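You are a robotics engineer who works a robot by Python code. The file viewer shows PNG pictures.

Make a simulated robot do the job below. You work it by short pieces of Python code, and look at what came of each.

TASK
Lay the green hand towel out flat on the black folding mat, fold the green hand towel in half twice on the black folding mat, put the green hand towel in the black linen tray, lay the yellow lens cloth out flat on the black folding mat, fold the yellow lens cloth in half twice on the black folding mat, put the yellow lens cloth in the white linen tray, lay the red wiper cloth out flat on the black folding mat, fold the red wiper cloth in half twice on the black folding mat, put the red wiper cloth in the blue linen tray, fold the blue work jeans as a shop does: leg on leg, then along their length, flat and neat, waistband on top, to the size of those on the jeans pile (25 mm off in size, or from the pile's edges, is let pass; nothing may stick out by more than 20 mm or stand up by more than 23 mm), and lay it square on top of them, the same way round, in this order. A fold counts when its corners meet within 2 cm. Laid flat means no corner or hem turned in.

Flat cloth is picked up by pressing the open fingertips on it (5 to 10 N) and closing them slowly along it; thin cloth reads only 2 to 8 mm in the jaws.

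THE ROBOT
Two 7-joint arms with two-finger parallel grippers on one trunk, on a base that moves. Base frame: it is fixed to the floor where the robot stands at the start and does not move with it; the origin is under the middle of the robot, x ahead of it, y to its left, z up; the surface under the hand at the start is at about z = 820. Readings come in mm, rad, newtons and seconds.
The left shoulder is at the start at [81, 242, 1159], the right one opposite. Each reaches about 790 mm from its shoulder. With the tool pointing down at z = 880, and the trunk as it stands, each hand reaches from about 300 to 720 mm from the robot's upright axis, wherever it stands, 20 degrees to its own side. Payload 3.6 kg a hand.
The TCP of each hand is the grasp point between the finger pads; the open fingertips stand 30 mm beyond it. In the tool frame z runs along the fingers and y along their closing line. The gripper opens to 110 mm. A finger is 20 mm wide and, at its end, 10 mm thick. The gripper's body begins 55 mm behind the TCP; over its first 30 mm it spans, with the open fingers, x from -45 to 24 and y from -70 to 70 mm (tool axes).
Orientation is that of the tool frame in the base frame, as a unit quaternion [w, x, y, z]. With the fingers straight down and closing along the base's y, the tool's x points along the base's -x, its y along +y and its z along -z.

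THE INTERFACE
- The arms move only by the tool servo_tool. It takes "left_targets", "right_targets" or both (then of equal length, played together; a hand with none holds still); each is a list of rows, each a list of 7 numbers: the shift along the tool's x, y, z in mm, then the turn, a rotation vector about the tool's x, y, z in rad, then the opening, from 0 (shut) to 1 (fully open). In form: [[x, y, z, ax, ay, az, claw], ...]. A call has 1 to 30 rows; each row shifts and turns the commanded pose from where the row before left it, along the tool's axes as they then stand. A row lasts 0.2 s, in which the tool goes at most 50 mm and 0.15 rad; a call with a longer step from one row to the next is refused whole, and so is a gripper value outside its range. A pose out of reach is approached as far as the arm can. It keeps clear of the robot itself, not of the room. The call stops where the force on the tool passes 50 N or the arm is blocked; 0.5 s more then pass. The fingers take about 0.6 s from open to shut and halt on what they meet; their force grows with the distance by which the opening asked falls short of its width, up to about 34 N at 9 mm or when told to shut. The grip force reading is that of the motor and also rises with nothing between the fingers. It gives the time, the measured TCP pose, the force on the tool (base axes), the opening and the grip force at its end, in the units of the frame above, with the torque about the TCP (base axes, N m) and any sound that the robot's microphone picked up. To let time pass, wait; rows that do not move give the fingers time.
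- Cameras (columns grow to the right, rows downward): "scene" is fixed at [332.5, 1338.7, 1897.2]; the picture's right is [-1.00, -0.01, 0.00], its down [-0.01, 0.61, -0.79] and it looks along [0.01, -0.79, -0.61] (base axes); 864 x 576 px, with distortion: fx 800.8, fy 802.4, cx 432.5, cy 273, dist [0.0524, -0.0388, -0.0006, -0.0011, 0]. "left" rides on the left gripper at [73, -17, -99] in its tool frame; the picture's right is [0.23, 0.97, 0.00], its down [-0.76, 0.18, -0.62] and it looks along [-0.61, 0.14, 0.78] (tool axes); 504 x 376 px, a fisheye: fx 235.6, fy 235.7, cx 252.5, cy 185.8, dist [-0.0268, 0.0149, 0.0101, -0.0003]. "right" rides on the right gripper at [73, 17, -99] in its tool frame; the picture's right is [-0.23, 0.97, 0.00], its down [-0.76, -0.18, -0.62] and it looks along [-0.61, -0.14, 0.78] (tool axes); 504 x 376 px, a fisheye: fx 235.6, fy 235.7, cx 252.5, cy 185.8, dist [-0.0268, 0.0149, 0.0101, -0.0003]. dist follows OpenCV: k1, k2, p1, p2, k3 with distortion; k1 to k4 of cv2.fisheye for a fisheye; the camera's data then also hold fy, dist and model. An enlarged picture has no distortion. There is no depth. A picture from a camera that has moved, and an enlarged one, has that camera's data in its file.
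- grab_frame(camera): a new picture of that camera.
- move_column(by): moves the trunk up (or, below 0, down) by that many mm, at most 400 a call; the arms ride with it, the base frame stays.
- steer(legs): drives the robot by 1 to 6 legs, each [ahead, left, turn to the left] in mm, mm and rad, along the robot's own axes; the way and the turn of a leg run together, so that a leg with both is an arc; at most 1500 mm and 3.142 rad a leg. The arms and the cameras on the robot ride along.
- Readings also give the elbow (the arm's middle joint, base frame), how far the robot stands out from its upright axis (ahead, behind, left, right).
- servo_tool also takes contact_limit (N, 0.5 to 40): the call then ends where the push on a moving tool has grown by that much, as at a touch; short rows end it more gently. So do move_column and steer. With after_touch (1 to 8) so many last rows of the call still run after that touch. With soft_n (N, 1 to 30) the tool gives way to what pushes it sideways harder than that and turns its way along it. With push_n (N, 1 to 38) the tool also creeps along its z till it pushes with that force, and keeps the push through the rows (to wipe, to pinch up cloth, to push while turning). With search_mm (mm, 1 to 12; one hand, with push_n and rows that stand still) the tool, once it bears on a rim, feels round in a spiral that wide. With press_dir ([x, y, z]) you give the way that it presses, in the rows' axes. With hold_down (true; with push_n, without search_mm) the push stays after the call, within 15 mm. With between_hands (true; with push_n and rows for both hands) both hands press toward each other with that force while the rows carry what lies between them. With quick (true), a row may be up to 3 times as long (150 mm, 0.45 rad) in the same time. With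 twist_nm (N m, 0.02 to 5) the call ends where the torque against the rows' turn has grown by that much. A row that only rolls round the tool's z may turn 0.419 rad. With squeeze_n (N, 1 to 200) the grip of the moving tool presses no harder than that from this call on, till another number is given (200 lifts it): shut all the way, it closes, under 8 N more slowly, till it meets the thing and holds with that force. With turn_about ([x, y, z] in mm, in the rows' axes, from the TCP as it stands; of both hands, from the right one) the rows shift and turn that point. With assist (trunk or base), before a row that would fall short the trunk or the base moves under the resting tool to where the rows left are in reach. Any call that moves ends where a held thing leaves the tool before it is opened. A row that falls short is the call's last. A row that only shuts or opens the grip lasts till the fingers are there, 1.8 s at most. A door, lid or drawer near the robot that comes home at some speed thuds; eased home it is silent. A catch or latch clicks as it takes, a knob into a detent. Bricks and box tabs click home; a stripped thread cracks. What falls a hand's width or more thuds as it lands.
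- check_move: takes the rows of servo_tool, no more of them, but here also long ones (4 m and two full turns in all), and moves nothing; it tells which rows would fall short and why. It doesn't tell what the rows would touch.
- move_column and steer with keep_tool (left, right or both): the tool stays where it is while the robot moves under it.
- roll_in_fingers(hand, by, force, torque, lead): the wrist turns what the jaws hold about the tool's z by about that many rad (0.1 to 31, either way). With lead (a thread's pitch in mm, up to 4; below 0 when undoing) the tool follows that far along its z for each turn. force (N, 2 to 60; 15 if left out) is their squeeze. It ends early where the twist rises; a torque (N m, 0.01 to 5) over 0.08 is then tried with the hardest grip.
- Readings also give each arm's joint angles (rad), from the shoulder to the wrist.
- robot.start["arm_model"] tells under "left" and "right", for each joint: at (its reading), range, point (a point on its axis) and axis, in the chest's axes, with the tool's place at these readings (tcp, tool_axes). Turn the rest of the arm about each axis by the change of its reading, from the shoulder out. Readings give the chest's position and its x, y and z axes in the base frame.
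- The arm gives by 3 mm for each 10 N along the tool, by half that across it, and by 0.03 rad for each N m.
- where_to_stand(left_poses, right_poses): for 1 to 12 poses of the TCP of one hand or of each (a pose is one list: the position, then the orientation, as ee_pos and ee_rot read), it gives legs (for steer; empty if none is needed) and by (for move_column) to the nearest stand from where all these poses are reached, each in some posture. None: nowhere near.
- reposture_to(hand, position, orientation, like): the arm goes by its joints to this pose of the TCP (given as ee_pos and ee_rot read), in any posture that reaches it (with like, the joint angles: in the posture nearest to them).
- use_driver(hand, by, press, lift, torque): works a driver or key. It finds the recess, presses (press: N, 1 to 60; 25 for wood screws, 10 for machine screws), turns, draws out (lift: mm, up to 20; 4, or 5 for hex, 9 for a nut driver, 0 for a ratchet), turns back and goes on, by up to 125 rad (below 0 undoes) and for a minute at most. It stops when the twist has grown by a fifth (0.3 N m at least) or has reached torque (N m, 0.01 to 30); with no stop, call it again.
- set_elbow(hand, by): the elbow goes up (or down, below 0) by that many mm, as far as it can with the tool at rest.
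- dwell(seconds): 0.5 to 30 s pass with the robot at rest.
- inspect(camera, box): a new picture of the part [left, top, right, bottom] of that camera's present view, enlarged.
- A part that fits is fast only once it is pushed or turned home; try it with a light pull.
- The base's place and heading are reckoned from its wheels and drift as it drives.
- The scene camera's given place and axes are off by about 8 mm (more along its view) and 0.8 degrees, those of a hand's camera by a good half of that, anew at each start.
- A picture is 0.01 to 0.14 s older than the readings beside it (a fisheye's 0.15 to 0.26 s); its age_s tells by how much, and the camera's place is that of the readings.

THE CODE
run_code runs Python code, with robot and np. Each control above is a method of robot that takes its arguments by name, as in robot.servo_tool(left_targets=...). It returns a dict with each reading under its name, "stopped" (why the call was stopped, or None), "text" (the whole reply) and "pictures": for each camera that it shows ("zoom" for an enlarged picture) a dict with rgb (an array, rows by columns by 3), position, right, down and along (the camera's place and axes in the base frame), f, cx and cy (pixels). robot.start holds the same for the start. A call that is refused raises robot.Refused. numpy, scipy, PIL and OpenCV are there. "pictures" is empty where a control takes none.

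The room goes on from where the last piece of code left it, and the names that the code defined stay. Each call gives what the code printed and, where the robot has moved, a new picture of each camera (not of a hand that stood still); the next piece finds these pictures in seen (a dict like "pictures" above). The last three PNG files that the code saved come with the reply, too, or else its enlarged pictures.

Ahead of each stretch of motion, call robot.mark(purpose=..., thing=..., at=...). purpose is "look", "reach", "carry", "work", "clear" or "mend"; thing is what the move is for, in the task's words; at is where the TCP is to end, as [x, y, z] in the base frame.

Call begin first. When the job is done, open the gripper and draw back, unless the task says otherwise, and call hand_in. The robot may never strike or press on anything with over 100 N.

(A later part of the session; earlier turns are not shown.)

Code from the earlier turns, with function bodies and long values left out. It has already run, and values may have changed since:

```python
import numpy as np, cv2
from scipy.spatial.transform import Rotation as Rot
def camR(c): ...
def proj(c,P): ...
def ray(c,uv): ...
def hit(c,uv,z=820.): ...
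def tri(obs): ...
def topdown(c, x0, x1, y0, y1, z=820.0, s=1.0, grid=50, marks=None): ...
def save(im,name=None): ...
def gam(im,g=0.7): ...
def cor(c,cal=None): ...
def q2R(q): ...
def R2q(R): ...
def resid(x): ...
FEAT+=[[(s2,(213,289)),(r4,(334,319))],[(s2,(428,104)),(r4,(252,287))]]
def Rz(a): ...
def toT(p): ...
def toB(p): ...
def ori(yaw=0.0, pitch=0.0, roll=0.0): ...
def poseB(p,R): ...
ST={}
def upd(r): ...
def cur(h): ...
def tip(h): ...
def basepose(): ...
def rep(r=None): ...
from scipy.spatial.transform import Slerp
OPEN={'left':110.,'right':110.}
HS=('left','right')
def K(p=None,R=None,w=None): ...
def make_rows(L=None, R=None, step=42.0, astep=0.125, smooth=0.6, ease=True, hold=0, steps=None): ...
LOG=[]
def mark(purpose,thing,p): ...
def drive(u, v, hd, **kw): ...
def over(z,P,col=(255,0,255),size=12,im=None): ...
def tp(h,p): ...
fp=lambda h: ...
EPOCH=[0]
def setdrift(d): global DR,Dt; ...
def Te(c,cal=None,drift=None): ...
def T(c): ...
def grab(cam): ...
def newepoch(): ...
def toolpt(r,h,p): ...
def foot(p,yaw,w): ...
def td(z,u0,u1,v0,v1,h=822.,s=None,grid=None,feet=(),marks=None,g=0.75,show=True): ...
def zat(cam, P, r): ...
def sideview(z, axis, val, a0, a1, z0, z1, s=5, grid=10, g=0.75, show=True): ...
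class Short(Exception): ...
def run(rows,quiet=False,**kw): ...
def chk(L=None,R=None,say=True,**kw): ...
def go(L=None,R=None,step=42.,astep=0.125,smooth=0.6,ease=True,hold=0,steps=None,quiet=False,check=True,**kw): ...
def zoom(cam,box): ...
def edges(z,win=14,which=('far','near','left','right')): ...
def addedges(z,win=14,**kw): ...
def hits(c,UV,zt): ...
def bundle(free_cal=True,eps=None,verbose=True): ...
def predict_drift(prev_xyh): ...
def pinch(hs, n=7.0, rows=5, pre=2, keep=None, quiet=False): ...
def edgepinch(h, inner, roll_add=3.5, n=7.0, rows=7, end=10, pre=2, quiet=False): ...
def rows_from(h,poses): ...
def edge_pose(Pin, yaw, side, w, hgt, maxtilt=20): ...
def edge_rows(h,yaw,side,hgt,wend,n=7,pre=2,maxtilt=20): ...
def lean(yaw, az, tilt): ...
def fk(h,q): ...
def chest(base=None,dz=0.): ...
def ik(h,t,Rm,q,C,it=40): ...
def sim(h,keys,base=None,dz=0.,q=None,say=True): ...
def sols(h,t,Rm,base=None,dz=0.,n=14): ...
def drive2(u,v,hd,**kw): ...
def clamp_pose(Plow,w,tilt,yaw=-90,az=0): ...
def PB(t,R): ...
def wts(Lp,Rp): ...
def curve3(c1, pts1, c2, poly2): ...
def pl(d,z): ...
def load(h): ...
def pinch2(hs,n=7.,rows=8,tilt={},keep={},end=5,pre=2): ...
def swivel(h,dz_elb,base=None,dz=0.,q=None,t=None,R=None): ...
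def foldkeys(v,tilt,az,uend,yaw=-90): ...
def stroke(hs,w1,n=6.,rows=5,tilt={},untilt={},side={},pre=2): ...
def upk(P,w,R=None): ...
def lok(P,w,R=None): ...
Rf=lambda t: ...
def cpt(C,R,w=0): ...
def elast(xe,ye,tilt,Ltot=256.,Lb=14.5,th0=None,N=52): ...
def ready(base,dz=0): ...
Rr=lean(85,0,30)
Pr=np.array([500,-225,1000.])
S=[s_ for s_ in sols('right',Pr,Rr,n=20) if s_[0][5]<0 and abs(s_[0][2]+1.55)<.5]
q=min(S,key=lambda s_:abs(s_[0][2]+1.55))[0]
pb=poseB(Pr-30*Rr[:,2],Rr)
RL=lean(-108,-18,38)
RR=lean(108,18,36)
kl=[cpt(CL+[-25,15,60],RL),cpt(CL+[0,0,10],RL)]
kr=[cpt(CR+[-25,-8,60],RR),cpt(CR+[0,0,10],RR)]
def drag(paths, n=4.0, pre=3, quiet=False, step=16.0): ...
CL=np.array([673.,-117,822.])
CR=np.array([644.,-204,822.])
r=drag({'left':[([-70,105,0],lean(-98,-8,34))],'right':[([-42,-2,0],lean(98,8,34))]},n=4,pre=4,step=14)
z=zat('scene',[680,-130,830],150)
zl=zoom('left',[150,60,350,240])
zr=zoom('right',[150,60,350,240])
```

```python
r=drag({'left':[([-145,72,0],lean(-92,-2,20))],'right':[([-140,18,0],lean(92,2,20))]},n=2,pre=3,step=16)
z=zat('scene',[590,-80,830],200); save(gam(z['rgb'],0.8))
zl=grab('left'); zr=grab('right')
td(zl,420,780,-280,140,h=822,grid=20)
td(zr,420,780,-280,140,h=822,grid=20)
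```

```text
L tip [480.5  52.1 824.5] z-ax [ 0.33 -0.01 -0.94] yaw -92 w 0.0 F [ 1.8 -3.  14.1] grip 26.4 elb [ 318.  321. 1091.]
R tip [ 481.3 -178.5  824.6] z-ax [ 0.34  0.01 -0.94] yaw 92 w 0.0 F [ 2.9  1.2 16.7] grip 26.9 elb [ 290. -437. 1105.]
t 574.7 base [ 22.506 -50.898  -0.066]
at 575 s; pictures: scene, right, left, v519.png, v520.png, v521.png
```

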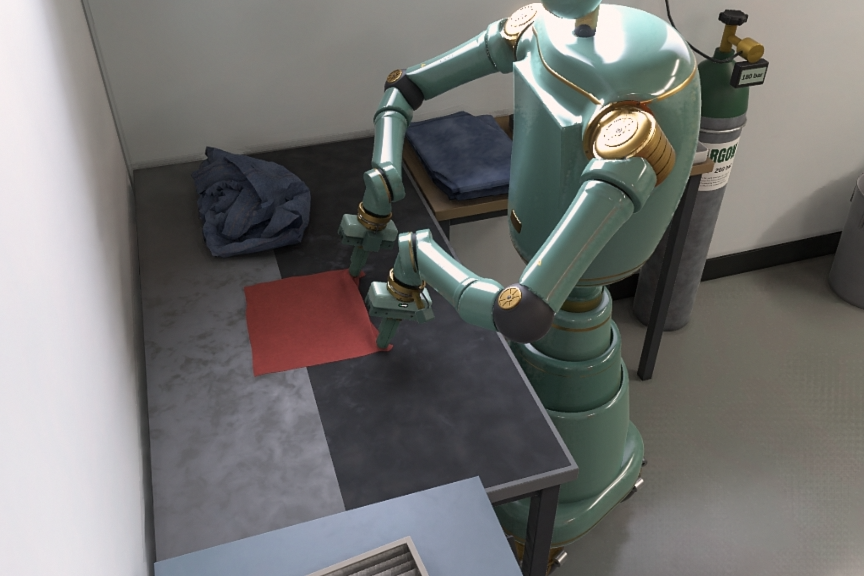

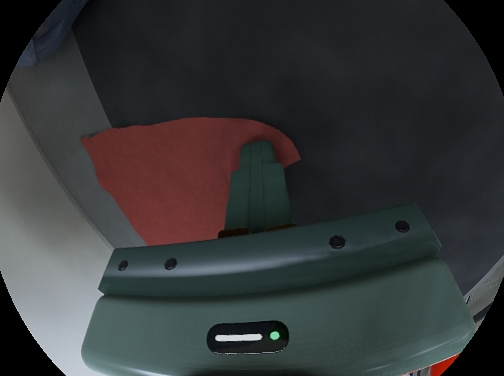

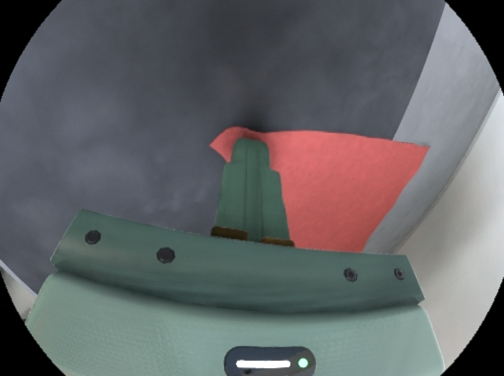

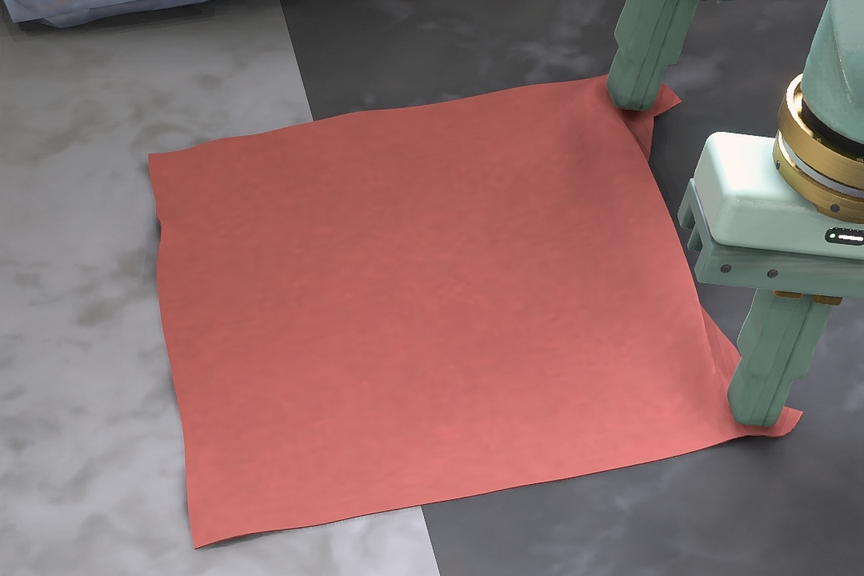

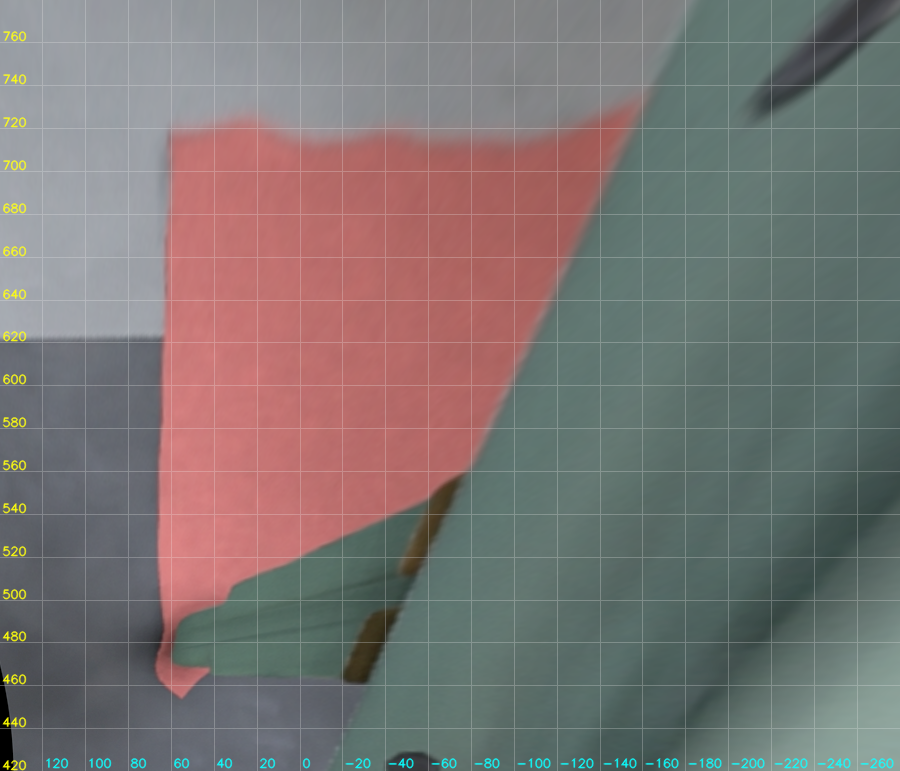

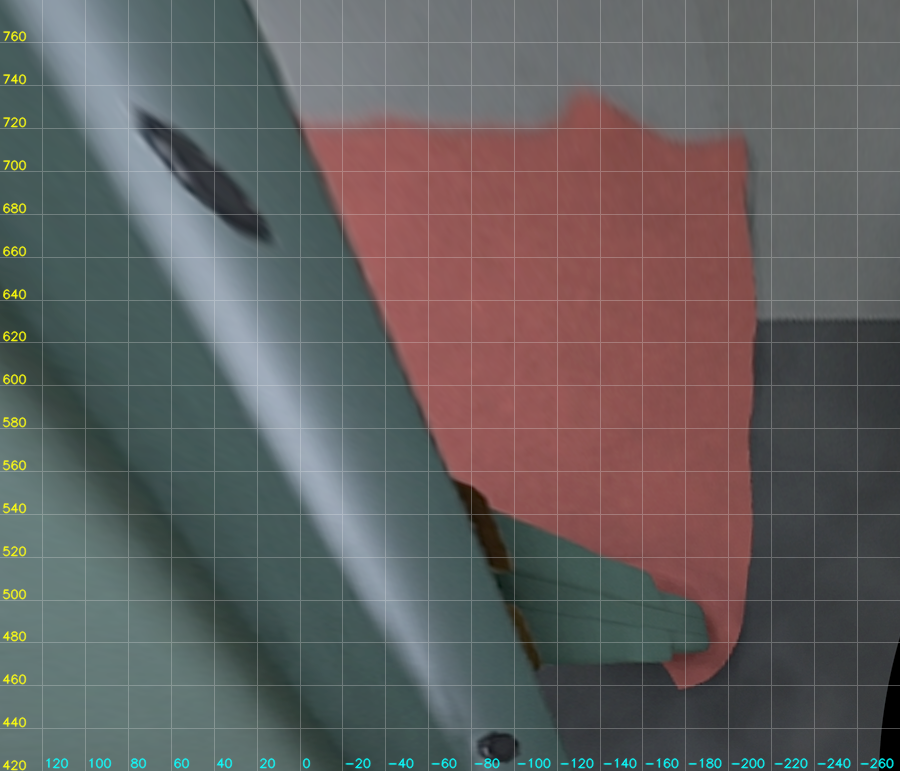

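```python
print(LOG[-1]); print(LOG[-2][-900:])
z=zat('scene',[480,-60,825],130); save(gam(z['rgb'],0.8))
```

```text
time_s: 574.7
left_ee_pos: [426.0, 190.2, 852.8]
left_ee_rot: [0.099, 0.584, 0.794, 0.138]
left_contact_force: [2.7, -2.3, 14.1]
left_torque: [-0.11, -0.16, -0.02]
left_width: 0.0
left_finger_force: 26.4
left_joint angles: [1.018, 0.595, -1.515, 1.838, 1.11, -1.602, 0.271]
left_elbow: [192.0, 391.7, 1091.1]
right_ee_pos: [504.2, -27.4, 852.8]
right_ee_rot: [-0.144, 0.812, -0.556, 0.097]
right_contact_force: [2.3, 2.1, 16.7]
right_torque: [0.09, -0.09, 0.06]
right_width: 0.0
right_finger_force: 26.9
right_joint angles: [1.112, 0.506, -1.607, 1.742, 1.126, -1.489, 0.155]
right_elbow: [420.5, -330.8, 1104.8]
left joints allow a turn about the tool's z of: [3.665, -3.491]
right joints allow a turn about the tool's z of: [3.665, -3.491]
trunk travel left (down, up): [-370.0, 394.0]
robot x, y, heading: [38.7, -57.4, 0.276]
stands out: [496.0, 308.0, 454.0, 428.0]
chest position: [65.4, -50.2, 1257.4]
chest axes: [[0.9583, 0.2709, -0.0911], [-0.2721, 0.9623, 0.0001], [0.0877, 0.0247, 0.9958]]
act_force: [3.1, -2.3, 21.8]
left_torque: [-0.05, -0.32, -0.03]
left_width: 0.0
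left_finger_force: 26.4
left_joint angles: [1.107, 0.295, -1.527, 1.276, 0.833, -1.176, -0.049]
left_elbow: [254.2, 321.7, 1093.6]
right_ee_pos: [633.7, -5.4, 850.8]
right_ee_rot: [-0.257, 0.818, -0.491, 0.154]
right_contact_force: [2.2, 0.6, 12.5]
right_torque: [0.13, -0.14, 0.01]
right_width: 0.0
right_finger_force: 26.4
right_joint angles: [1.157, 0.421, -1.599, 1.321, 0.88, -0.993, -0.258]
right_elbow: [428.6, -304.2, 1112.1]
left joints allow a turn about the tool's z of: [3.491, -3.84]
right joints allow a turn about the tool's z of: [4.189, -3.316]
trunk travel left (down, up): [-370.0, 394.0]
robot x, y, heading: [38.7, -57.4, 0.276]
stands out: [616.0, 308.0, 371.0, 410.0]
chest position: [64.2, -49.4, 1257.7]
chest axes: [[0.9583, 0.271, -0.0903], [-0.2721, 0.9623, 0.0001], [0.0869, 0.0244, 0.9959]]
at 575 s; pictures: v522.png
```

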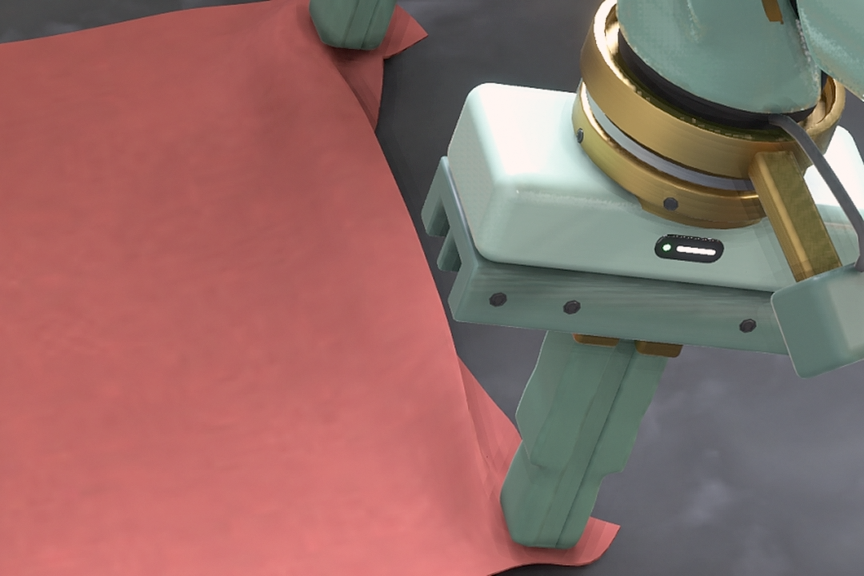

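```python
def cedge(h):
    R=cur(h)[1]; y=R[:,1]*np.sign(R[2,1]); return tip(h)-10*y
eL,eR=cedge('left'),cedge('right'); print(eL,eR)
kl=[cpt(eL+[-5,0,2],lean(-92,-2,20)),cpt(eL+[-40,4,2],lean(-112,-22,20)),cpt(eL+[-75,8,2],lean(-130,-40,20))]
kr=[cpt(eR+[-5,0,2.5],lean(92,2,20)),cpt(eR+[-40,-4,2.5],lean(118,28,20)),cpt(eR+[-75,-8,2.5],lean(140,50,20))]
sim('left',kl); sim('right',kr)
mark('work','red wiper cloth',[335,60,824])
go(L=kl,R=kr,steps=[4,12,12],astep=.09,smooth=0)
z=zat('scene',[530,-65,825],200); save(gam(z['rgb'],0.8))
td(z,360,700,-230,110,h=822,grid=20)
```

```text
[471.0614  52.4588 821.1835] [ 471.9415 -178.7598  821.1893]
[475.  52. 827.] err 0 [ 1.01  0.6  -1.52  1.85  1.1  -1.6   0.28] elbow [ 314.  325. 1092.] wrist [ 400.   55. 1033.]
[440.  53. 827.] err 0 [ 1.01  0.71 -1.57  1.99  1.04 -1.45 -0.05] elbow [ 300.  354. 1101.] wrist [ 370.   81. 1033.]
[403.  54. 827.] err 0 [ 1.01  0.79 -1.63  2.09  1.01 -1.32 -0.37] elbow [ 288.  376. 1110.] wrist [ 346.  103. 1033.]
[ 476. -178.  827.] err 0 [ 1.11  0.51 -1.61  1.76  1.13 -1.5   0.16] elbow [ 288. -438. 1105.] wrist [ 401. -181. 1034.]
[ 440. -178.  827.] err 0 [ 1.13  0.63 -1.67  1.89  1.1  -1.3  -0.32] elbow [ 272. -472. 1116.] wrist [ 374. -214. 1034.]
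[ 403. -180.  827.] err 0 [ 1.15  0.72 -1.73  1.98  1.14 -1.15 -0.75] elbow [ 260. -494. 1128.] wrist [ 355. -237. 1034.]
L tip [400.4  55.6 823.5] z-ax [ 0.26 -0.21 -0.94] yaw -129 w 0.0 F [ 1.7 -0.2 10.7] grip 26.2 elb [ 289.  377. 1109.]
R tip [ 402.5 -181.4  823.2] z-ax [ 0.21  0.26 -0.94] yaw 140 w 0.0 F [0.8 0.1 8.3] grip 26.0 elb [ 262. -495. 1126.]
t 577.5 base [ 22.506 -50.898  -0.066]
at 578 s; pictures: scene, right, left, v523.png, v524.png
```

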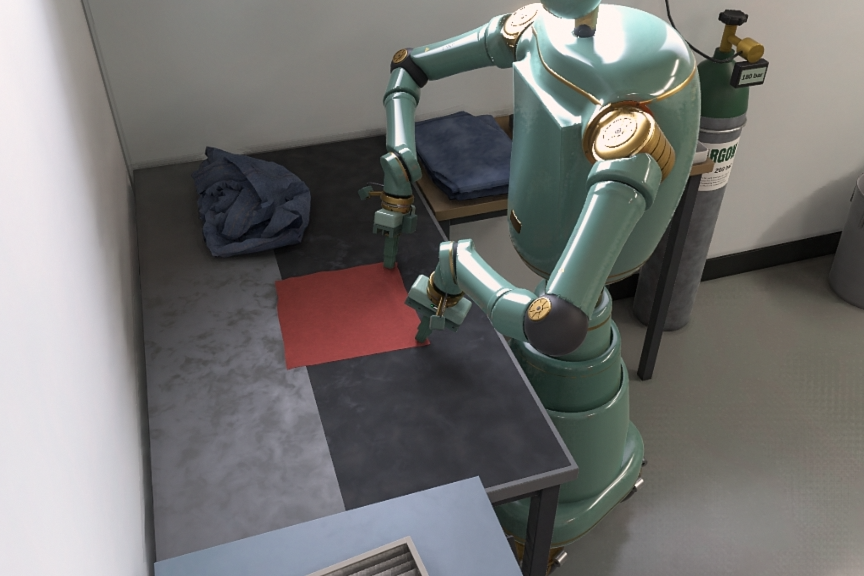

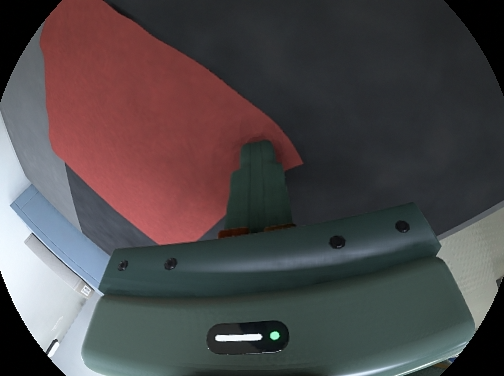

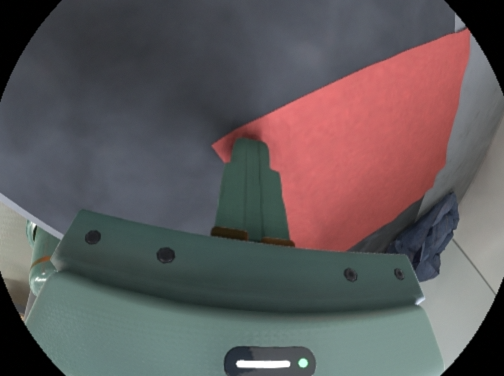

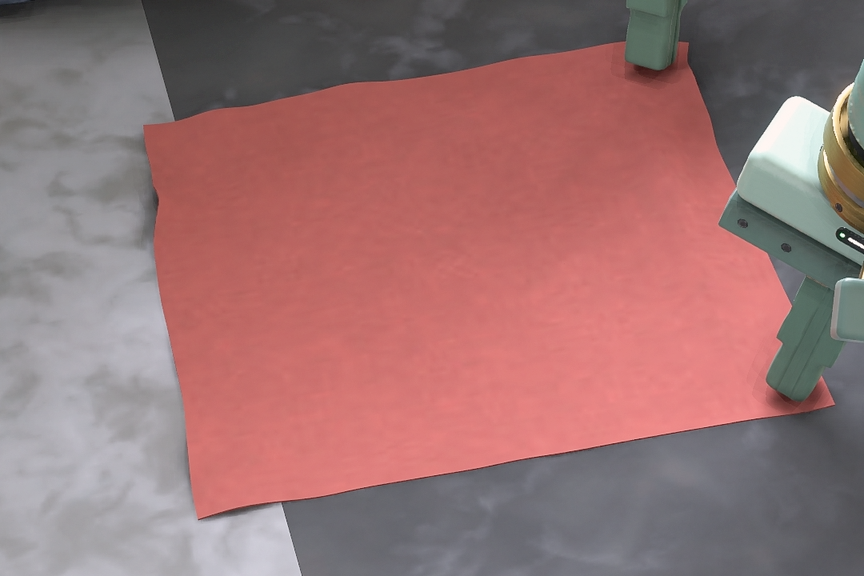

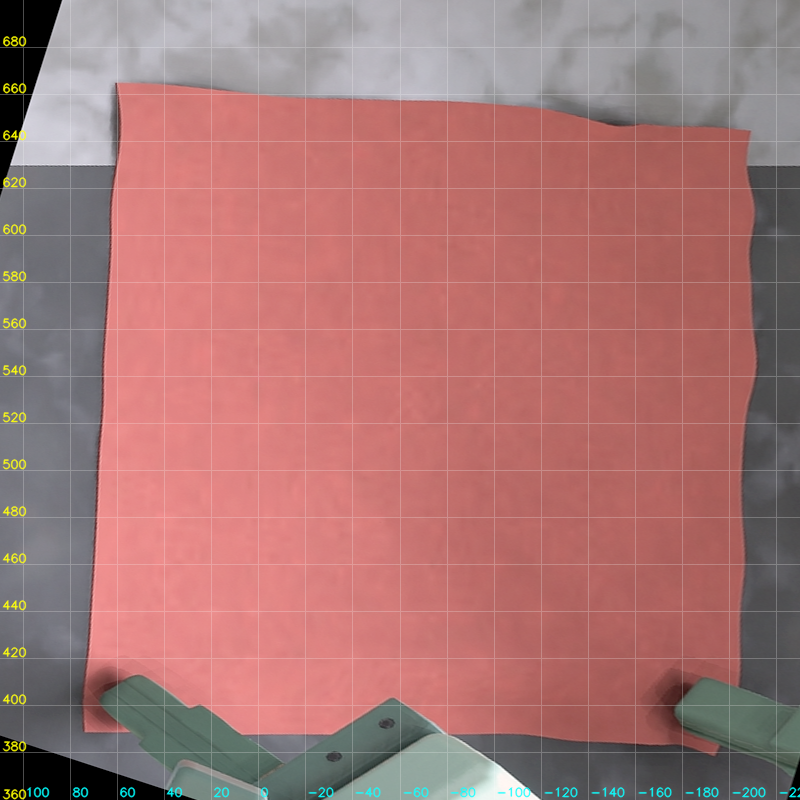

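```python
eL,eR=cedge('left'),cedge('right')
kl=[cpt(eL+[-84,8,2],lean(-128,-38,17))]
kr=[cpt(eR+[-76,8,2],lean(148,58,17))]
print(cur('left')[1][:,2],eL,eR)
sim('left',kl); sim('right',kr)
go(L=kl,R=kr,step=14,astep=.09,smooth=0)
mark('clear','red wiper cloth',tip('left')+[20,0,70])
tl,tr=tip('left'),tip('right')
go(L=[K(tl+[0,0,15],None,0),K(tl+[25,0,75],lean(-100,-10,22),0)],R=[K(tr+[0,0,15],None,0),K(tr+[25,0,75],lean(105,15,22),0)],steps=[12,30],smooth=.2)
z=zat('scene',[450,-60,825],200); save(gam(z['rgb'],0.8))
td(z,280,620,-220,120,h=822,grid=20)
```

```text
[ 0.258  -0.2147 -0.942 ] [393.1256  61.5477 820.184 ] [ 396.4467 -188.5872  819.8829]
[317.  64. 825.] err 0 [ 0.9   0.83 -1.69  2.31  0.91 -1.53 -0.1 ] elbow [ 266.  387. 1093.] wrist [ 266.  103. 1035.]
[ 326. -172.  825.] err 0 [ 1.1   0.75 -1.8   2.18  1.07 -1.28 -0.68] elbow [ 247. -501. 1119.] wrist [ 291. -227. 1035.]
L tip [318.1  63.4 823.8] z-ax [ 0.23 -0.18 -0.96] yaw -128 w 0.0 F [0.1 0.1 5.2] grip 26.1 elb [ 265.  386. 1091.]
R tip [ 324.5 -173.5  824.3] z-ax [ 0.16  0.25 -0.96] yaw 148 w 0.0 F [ 0.6 -0.5  5.1] grip 26.3 elb [ 247. -501. 1117.]
t 579.5 base [ 22.506 -50.898  -0.066]
L tip [342.3  63.4 896.1] z-ax [ 0.37 -0.06 -0.93] yaw -100 w 0.0 F [0.  0.3 0.2] grip 26.6 elb [ 288.  363. 1096.]
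R tip [ 349.3 -173.1  897. ] z-ax [ 0.36  0.1  -0.93] yaw 105 w 0.0 F [ 0.4  0.3 -0.1] grip 26.8 elb [ 264. -484. 1117.]
t 581.7 base [ 22.506 -50.898  -0.066]
at 582 s; pictures: scene, right, left, v525.png, v526.png
```

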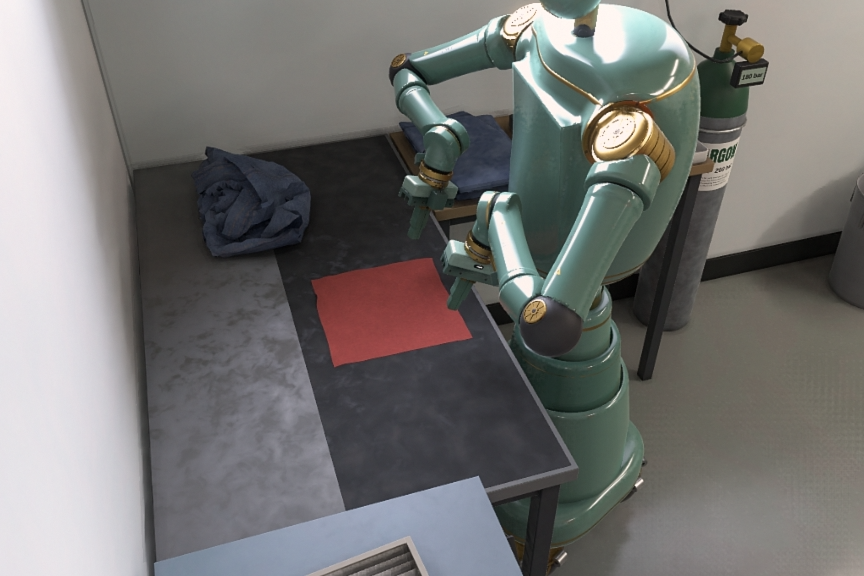

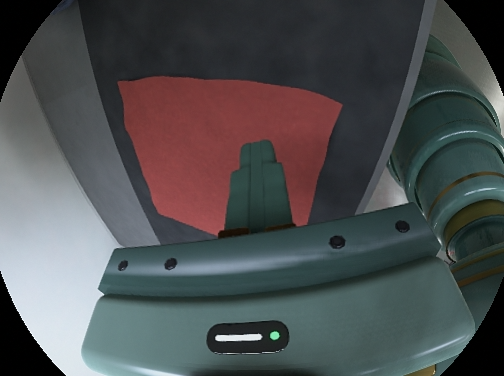

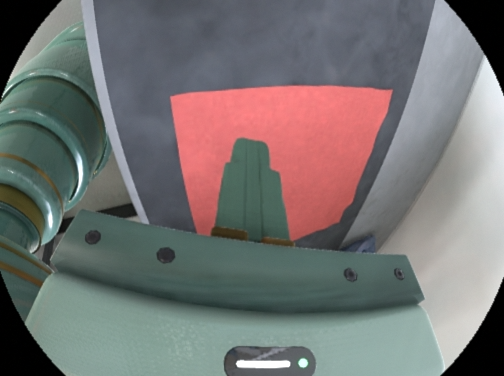

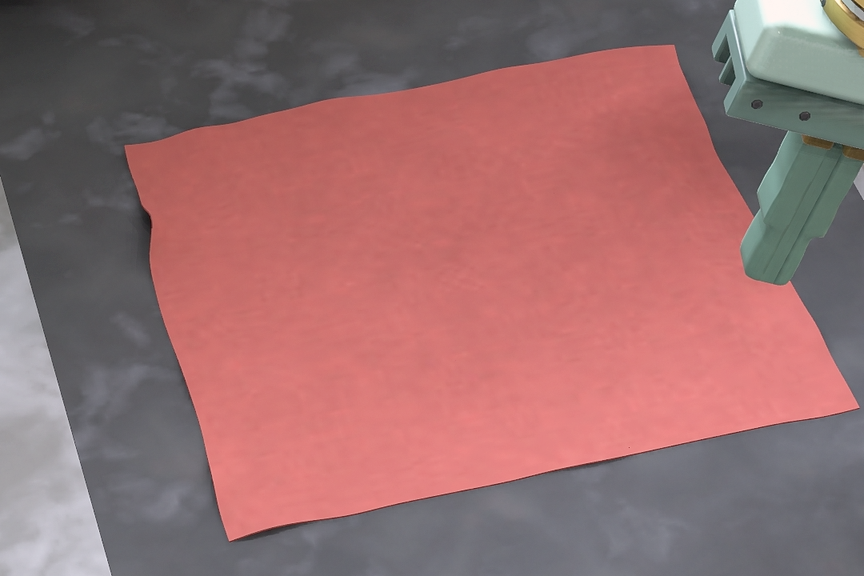

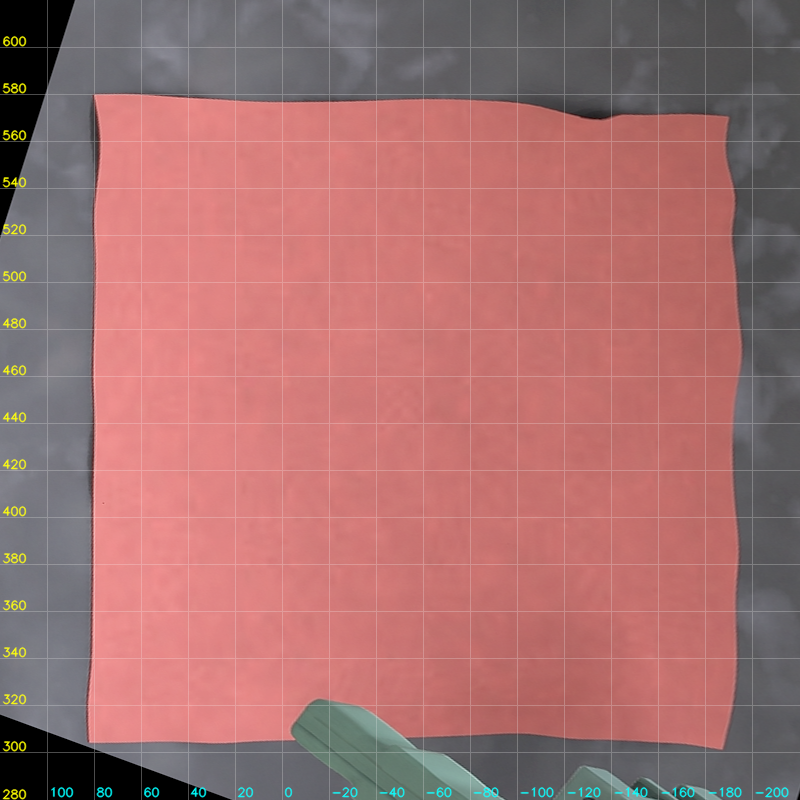

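```python
zflat=z
mark('reach','red wiper cloth',[335,60,824])
r=drive2(-190,-52,0)
for cam,P,rr in (('right',[253,-230,821],100),('left',[253,130,821],100),('left',[400,418,821],60)):
    try: addedges(zat(cam,P,rr))
    except Exception as e: print(cam,P,repr(e)[:80])
za=zat('left',[304.5,82,822],50); save(gam(za['rgb']))
zb=zat('right',[301.5,-187.5,822],50); save(gam(zb['rgb']))
print(proj(T(za),[304.5,82,822]),proj(T(zb),[301.5,-187.5,822]))
```

```text
L tip [119.   84.1 896.4] z-ax [ 0.37 -0.03 -0.93] yaw -96 w 0.0 F [0.  0.6 0.6] grip 26.1 elb [  47.  381. 1093.]
R tip [ 144.1 -152.3  897.6] z-ax [ 0.35  0.12 -0.93] yaw 109 w 0.0 F [-0.5 -0.2  0.4] grip 26.3 elb [  80. -468. 1120.]
t 583.6 base [-193.911  -54.366    0.007]
predicted base [-193.915  -54.074    0.004]
[246.0185 286.851 ] [270.6132 304.5015]
at 584 s; pictures: scene, right, left, v527.png, v528.png
```

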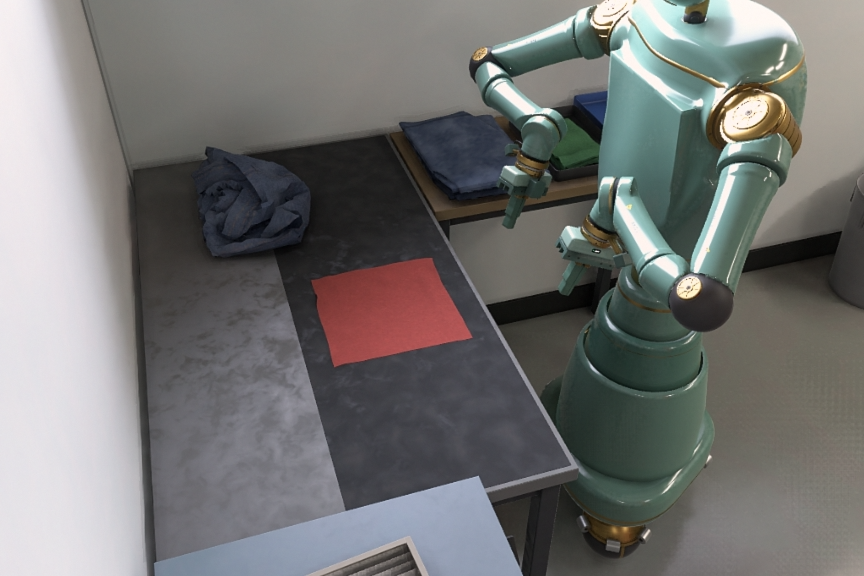

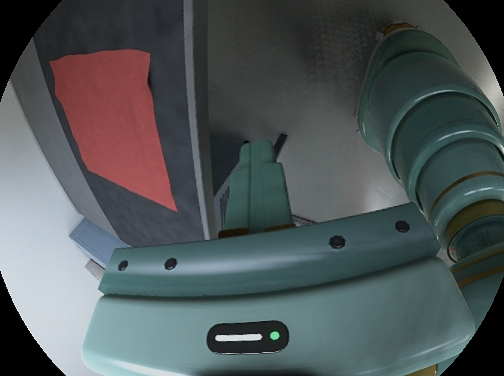

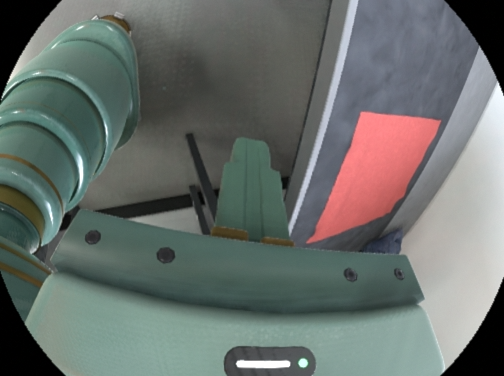

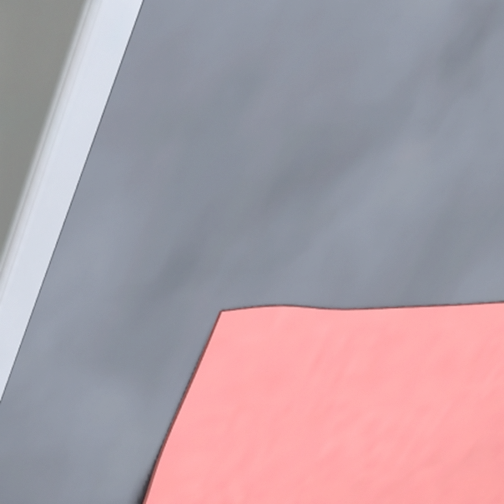

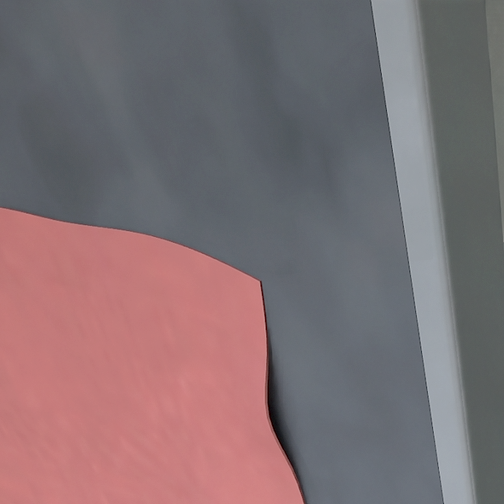

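```python
FEAT.append([(zflat,(859,407)),(za,(221,311))]); FEAT.append([(zflat,(675,45)),(zb,(260,282))])
sol=bundle(free_cal=False,eps=[EPOCH[0]]); print(basepose())
print(hit(T(za),(221,311),822).round(1),hit(T(zb),(260,282),822).round(1)); rep()
R50L,R50R=lean(-90,0,50),lean(90,0,50)
def up_(P,w,R): 
    y=R[:,1]*np.sign(R[2,1]); return K(np.array(P,float)-y*w/2,R,w)
def lo_(P,w,R): 
    y=R[:,1]*np.sign(R[2,1]); return K(np.array(P,float)+y*w/2,R,w)
kl=[cpt([335,60,824],lean(-90,0,15)),cpt([256,60,824],lean(-90,0,15)),K([235,66,860],lean(-90,0,35),30),up_([212,68,845],40,R50L),up_([243,68,829],36,R50L)]
kr=[cpt([335,-166,824],lean(90,0,15)),cpt([256,-166,824],lean(90,0,15)),K([235,-170,860],lean(90,0,35),30),up_([212,-173,845],40,R50R),up_([243,-173,829],36,R50R)]
_=chk(L=kl,R=kr)
sim('left',kl+[K([358,-54,826],ori(-10)),K([358,-54,826],ori(-100))]); sim('right',kr)
```

```text
{9: array([-3.1976, 25.3134, -0.0349])} max res 3.4 rms 0.63
[-195.4871  -41.5139   -0.0134]
[301.2  80.9 822. ] [ 299.2 -188.4  822. ]
L tip [120.2  90.7 896.4] z-ax [ 0.37 -0.04 -0.93] yaw -97 w 0.0 F [0.  0.6 0.6] grip 26.1 elb [  54.  389. 1093.]
R tip [ 140.4 -146.2  897.6] z-ax [ 0.35  0.12 -0.93] yaw 108 w 0.0 F [-0.5 -0.2  0.4] grip 26.3 elb [  70. -461. 1120.]
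t 583.6 base [-195.487  -41.514   -0.013]
15 rows; every row is in reach
[345.  60. 827.] err 0 [ 1.09  0.38 -1.4   1.38  1.28 -1.53 -0.06] elbow [ 116.  286. 1097.] wrist [ 288.   60. 1039.]
[266.  60. 827.] err 0 [ 1.03  0.5  -1.46  1.73  1.23 -1.65  0.21] elbow [  95.  322. 1087.] wrist [ 209.   60. 1039.]
[235.  66. 860.] err 0 [ 0.94  0.6  -1.55  2.07  0.81 -1.8   0.53] elbow [  67.  350. 1074.] wrist [ 109.   66. 1040.]
[199.  68. 830.] err 0 [ 0.76  0.6  -1.71  2.07  0.3  -1.83  0.73] elbow [  29.  350. 1038.] wrist [ 31.  68. 971.]
[231.  68. 815.] err 0 [ 0.82  0.57 -1.72  1.95  0.3  -1.7   0.7 ] elbow [  44.  343. 1045.] wrist [ 63.  68. 957.]
[358. -54. 826.] err 0 [ 1.12 -0.26 -0.9   0.46  1.15 -1.68  0.96] elbow [ 120.   95. 1118.] wrist [ 358.  -54. 1046.]
[358. -54. 826.] err 0 [ 1.14 -0.25 -0.99  0.45  1.23 -1.66 -0.61] elbow [ 122.   97. 1121.] wrist [ 358.  -54. 1046.]
[ 345. -166.  827.] err 0 [ 1.17  0.41 -1.52  1.38  1.33 -1.43 -0.1 ] elbow [ 114. -384. 1116.] wrist [ 288. -166. 1039.]
[ 266. -166.  827.] err 0 [ 1.12  0.54 -1.58  1.74  1.25 -1.54  0.18] elbow [  93. -421. 1110.] wrist [ 209. -166. 1039.]
[ 235. -170.  860.] err 0 [ 1.04  0.65 -1.66  2.09  0.8  -1.7   0.54] elbow [  65. -450. 1098.] wrist [ 109. -170. 1040.]
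[ 199. -173.  830.] err 0 [ 0.85  0.64 -1.8   2.09  0.29 -1.77  0.75] elbow [  28. -450. 1057.] wrist [  31. -173.  971.]
[ 231. -173.  815.] err 0 [ 0.9   0.61 -1.81  1.97  0.29 -1.64  0.72] elbow [  41. -441. 1063.] wrist [  63. -173.  957.]
at 584 s; pictures: scene
```

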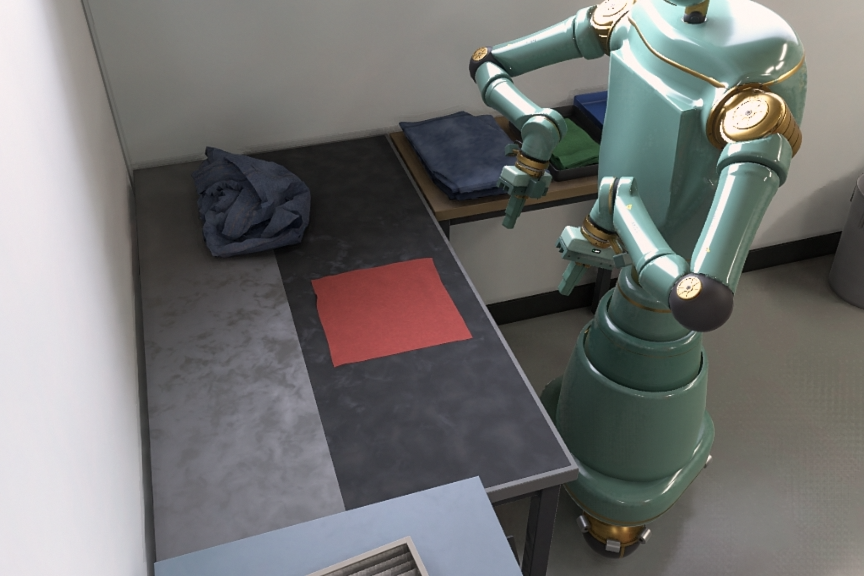

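```python
RL=lean(-90,0,14); RR=lean(90,0,14)
CL=np.array([333.,62,822.5]); CR=np.array([331.,-168,822.5])
mark('reach','red wiper cloth',[240,68,829])
go(L=[cpt(CL+[-40,0,50],RL),cpt(CL+[0,0,12],RL),cpt(CL+[0,0,1],RL)],R=[cpt(CR+[-40,0,50],RR),cpt(CR+[0,0,12],RR),cpt(CR+[0,0,1],RR)],steps=[42,25,10],smooth=.4)
still={h+'_targets':[[0,0,0,0,0,0,0]]*4 for h in HS}
r=run(still,push_n=6)
```

```text
L tip [342.9  62.3 825.7] z-ax [ 0.24  0.   -0.97] yaw -90 w 0.0 F [-0.3  1.   1.4] grip 26.1 elb [ 112.  287. 1092.]
R tip [ 341.3 -167.6  824.6] z-ax [ 0.24  0.   -0.97] yaw 90 w 0.0 F [ 0.7 -0.2 -1.2] grip 26.9 elb [ 113. -386. 1110.]
t 586.5 base [-195.042  -41.469   -0.013]
L tip [344.9  62.1 823.1] z-ax [ 0.24  0.   -0.97] yaw -90 w 0.0 F [-0.5  1.6  7.5] grip 26.4 elb [ 116.  287. 1090.]
R tip [ 343.  -167.8  823.3] z-ax [ 0.25  0.   -0.97] yaw 90 w 0.0 F [-1.  -0.7  5.8] grip 26.8 elb [ 113. -383. 1112.]
t 587.5 base [-195.042  -41.469   -0.013]
at 588 s; pictures: scene, right, left
```

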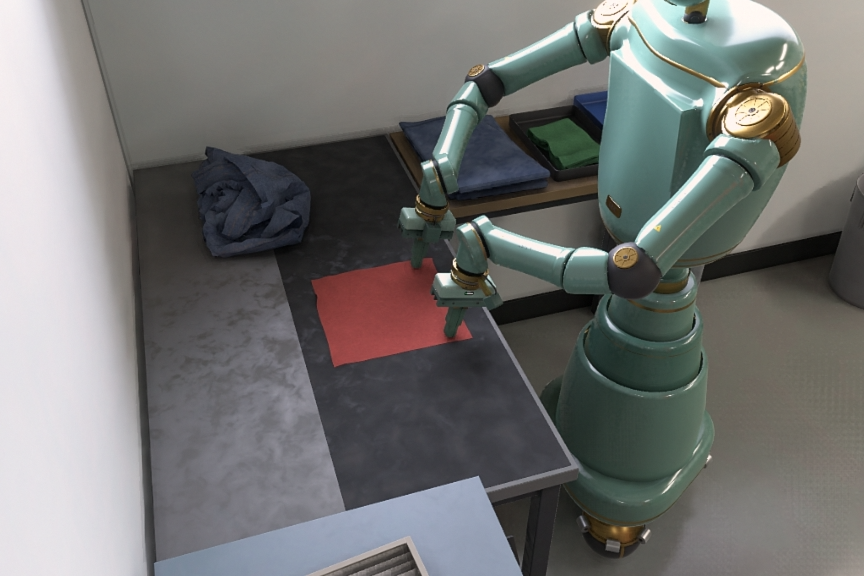

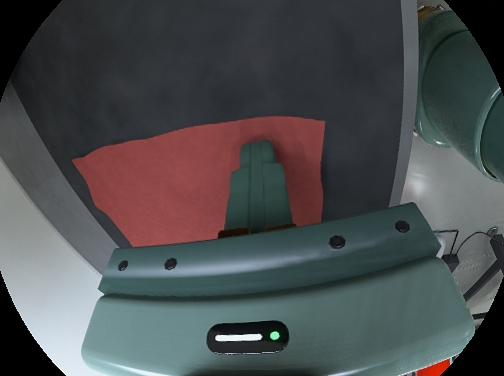

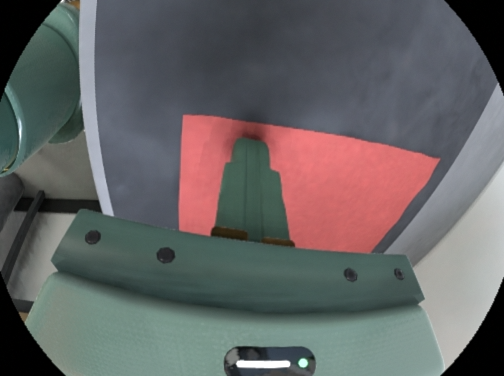

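```python
tl,tr=tip('left'),tip('right')
go(L=[K(tl+[-79,0,0],None,0)],R=[K(tr+[-77,0,0],None,0)],step=16)
tl,tr=tip('left'),tip('right')
kl=[K(tl+[0,0,18],None,8),K([232,66,866],lean(-90,0,35),32),up_([208,68,850],40,R50L),up_([222,68,840],40,R50L),up_([238,68,835],38,R50L)]
kr=[K(tr+[0,0,18],None,8),K([232,-171,866],lean(90,0,35),32),up_([208,-174,850],40,R50R),up_([222,-174,840],40,R50R),up_([238,-174,835],38,R50R)]
go(L=kl,R=kr,steps=[16,30,24,14,12],smooth=.35)
z=zat('scene',[350,-55,825],200); save(gam(z['rgb'],0.8))
zl=zoom('left',[200,90,320,230]); save(gam(zl['rgb'],0.8))
zr=zoom('right',[184,90,304,230]); save(gam(zr['rgb'],0.7))
```

```text
L tip [266.9  62.8 823.3] z-ax [ 0.25 -0.   -0.97] yaw -90 w 0.0 F [ 1.3 -1.1  6. ] grip 26.4 elb [  94.  322. 1081.]
R tip [ 266.2 -168.2  822.8] z-ax [ 0.25  0.01 -0.97] yaw 90 w 0.0 F [ 0.7 -0.4  4.2] grip 25.9 elb [  91. -423. 1104.]
t 589.1 base [-195.042  -41.469   -0.013]
L tip [224.5  68.1 817.8] z-ax [ 0.76  0.   -0.65] yaw -90 w 37.9 F [ 0.2 -0.2  0. ] grip 0.1 elb [  40.  346. 1042.]
R tip [ 224.7 -173.8  818.7] z-ax [ 0.76 -0.01 -0.65] yaw 90 w 38.3 F [-0.1  0.1  0.3] grip 0.0 elb [  35. -444. 1058.]
t 591.8 base [-195.042  -41.469   -0.013]
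at 592 s; pictures: scene, right, left, v529.png, v530.png, v531.png
```

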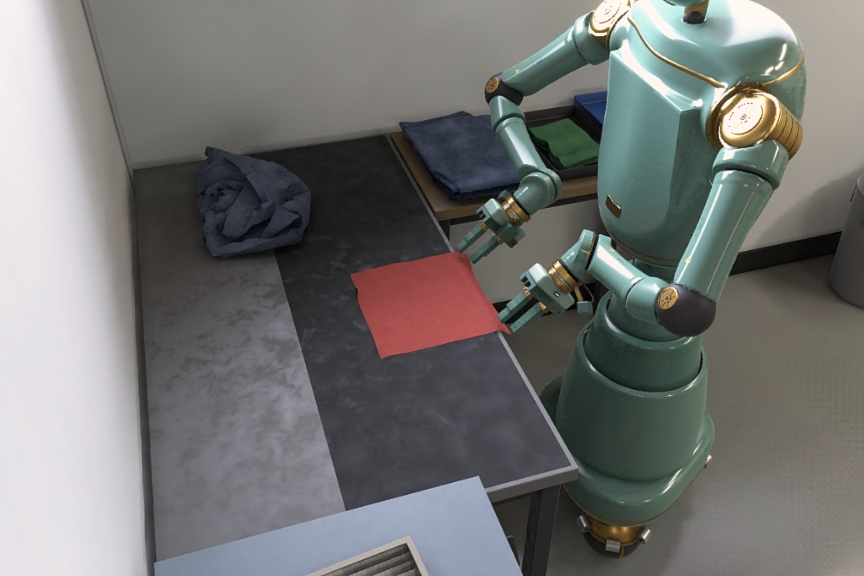

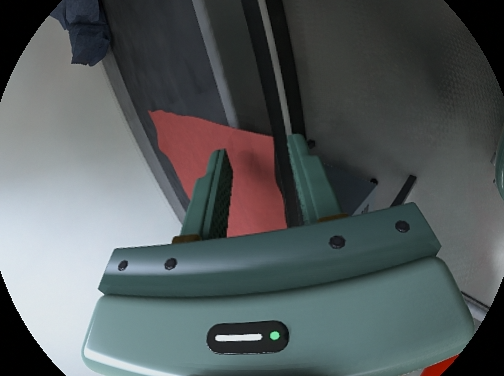

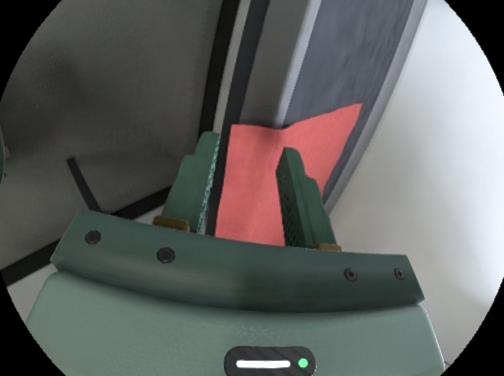

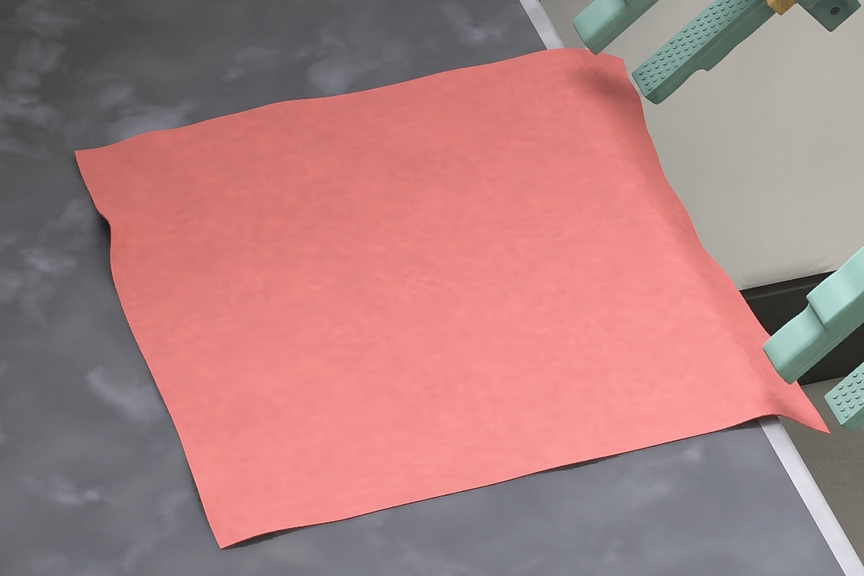

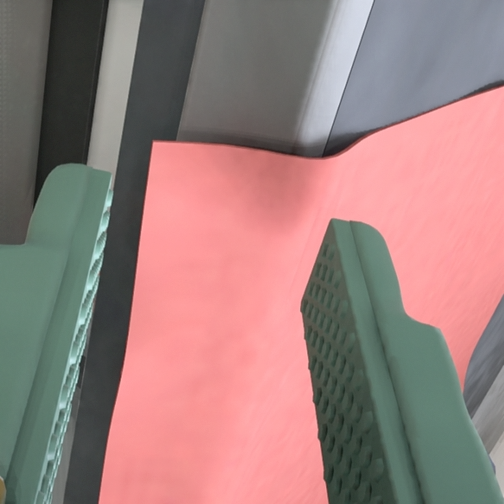

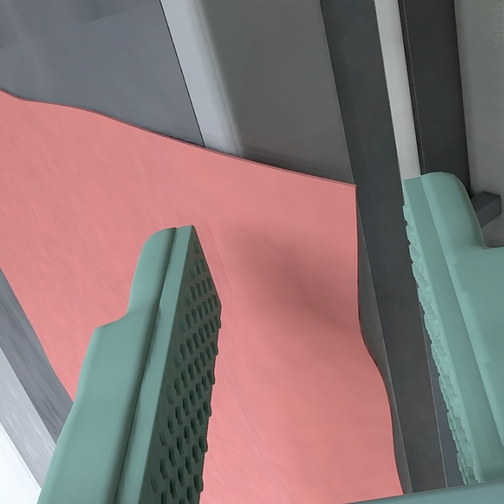

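```python
print('L',tri([(T(z),(830,434)),(T(zl),(153,141))]),'pad',tri([(T(z),(790,384)),(T(zl),(331,219))]))
print('R',tri([(T(z),(622,61)),(T(zr),(356,185))]),'pad',tri([(T(z),(574,19)),(T(zr),(160,230))]))
for h in HS:
    R=cur(h)[1]; y=R[:,1]*np.sign(R[2,1]); print(h,(tip(h)+y*ST[h+'_width']/2+10*R[:,0]).round(1))
print([hit(T(zl),p,821).round(1) for p in [(372,0),(332,145)]],[hit(T(zr),p,821).round(1) for p in [(161,0),(203,140)]])
```

```text
L (array([220.3008,  79.8442, 804.6068]), [0.40294215885376433, 0.40294215885356577]) pad (array([238.5795,  74.6266, 833.8025]), [0.26937999032199306, 0.26937999032230625])
R (array([ 218.5899, -187.4292,  811.6921]), [0.07680806995250429, 0.07680806995245648]) pad (array([ 243.208 , -187.4046,  841.4268]), [0.7765196917682196, 0.7765196917681352])
left [236.7  78.1 832.2]
right [ 237.  -183.8  833.4]
[array([251.4, 108.4, 821. ]), array([254.8,  80.3, 821. ])] [array([ 251.7, -222.1,  821. ]), array([ 252.2, -194.6,  821. ])]
at 592 s; pictures: none, as the robot has not moved
```

```python
R62L,R62R=lean(-90,0,62),lean(90,0,62)
kl=[lo_([212,70,790],44,R62L),lo_([235,70,790],44,R62L),lo_([234,70,808],24,R62L),lo_([231,70,822],6,R62L),lo_([231,70,825],0,R62L)]
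kr=[lo_([212,-175,795],40,R62R),lo_([234,-175,795],40,R62R),lo_([233,-175,810],22,R62R),lo_([230,-175,822],6,R62R),lo_([230,-175,825],0,R62R)]
mark('reach','red wiper cloth',[231,70,825])
go(L=kl,R=kr,steps=[10,10,5,4,3],smooth=0,ease=False,hold=3)
z=zat('scene',[240,-55,825],150); save(gam(z['rgb'],0.8))
zl=zoom('left',[200,90,320,230]); save(gam(zl['rgb'],0.8))
zr=zoom('right',[184,90,304,230]); save(gam(zr['rgb'],0.7))
```

```text
L tip [229.9  70.3 825.4] z-ax [ 0.88  0.   -0.47] yaw -90 w 2.0 F [-1.2  0.7  0.8] grip 15.0 elb [  25.  340. 1030.]
R tip [ 229.7 -175.1  825.4] z-ax [ 0.88  0.   -0.47] yaw 90 w 2.0 F [0.2 0.6 1.7] grip 33.9 elb [  26. -441. 1046.]
t 594.4 base [-195.042  -41.469   -0.013]
at 594 s; pictures: scene, right, left, v532.png, v533.png, v534.png
```

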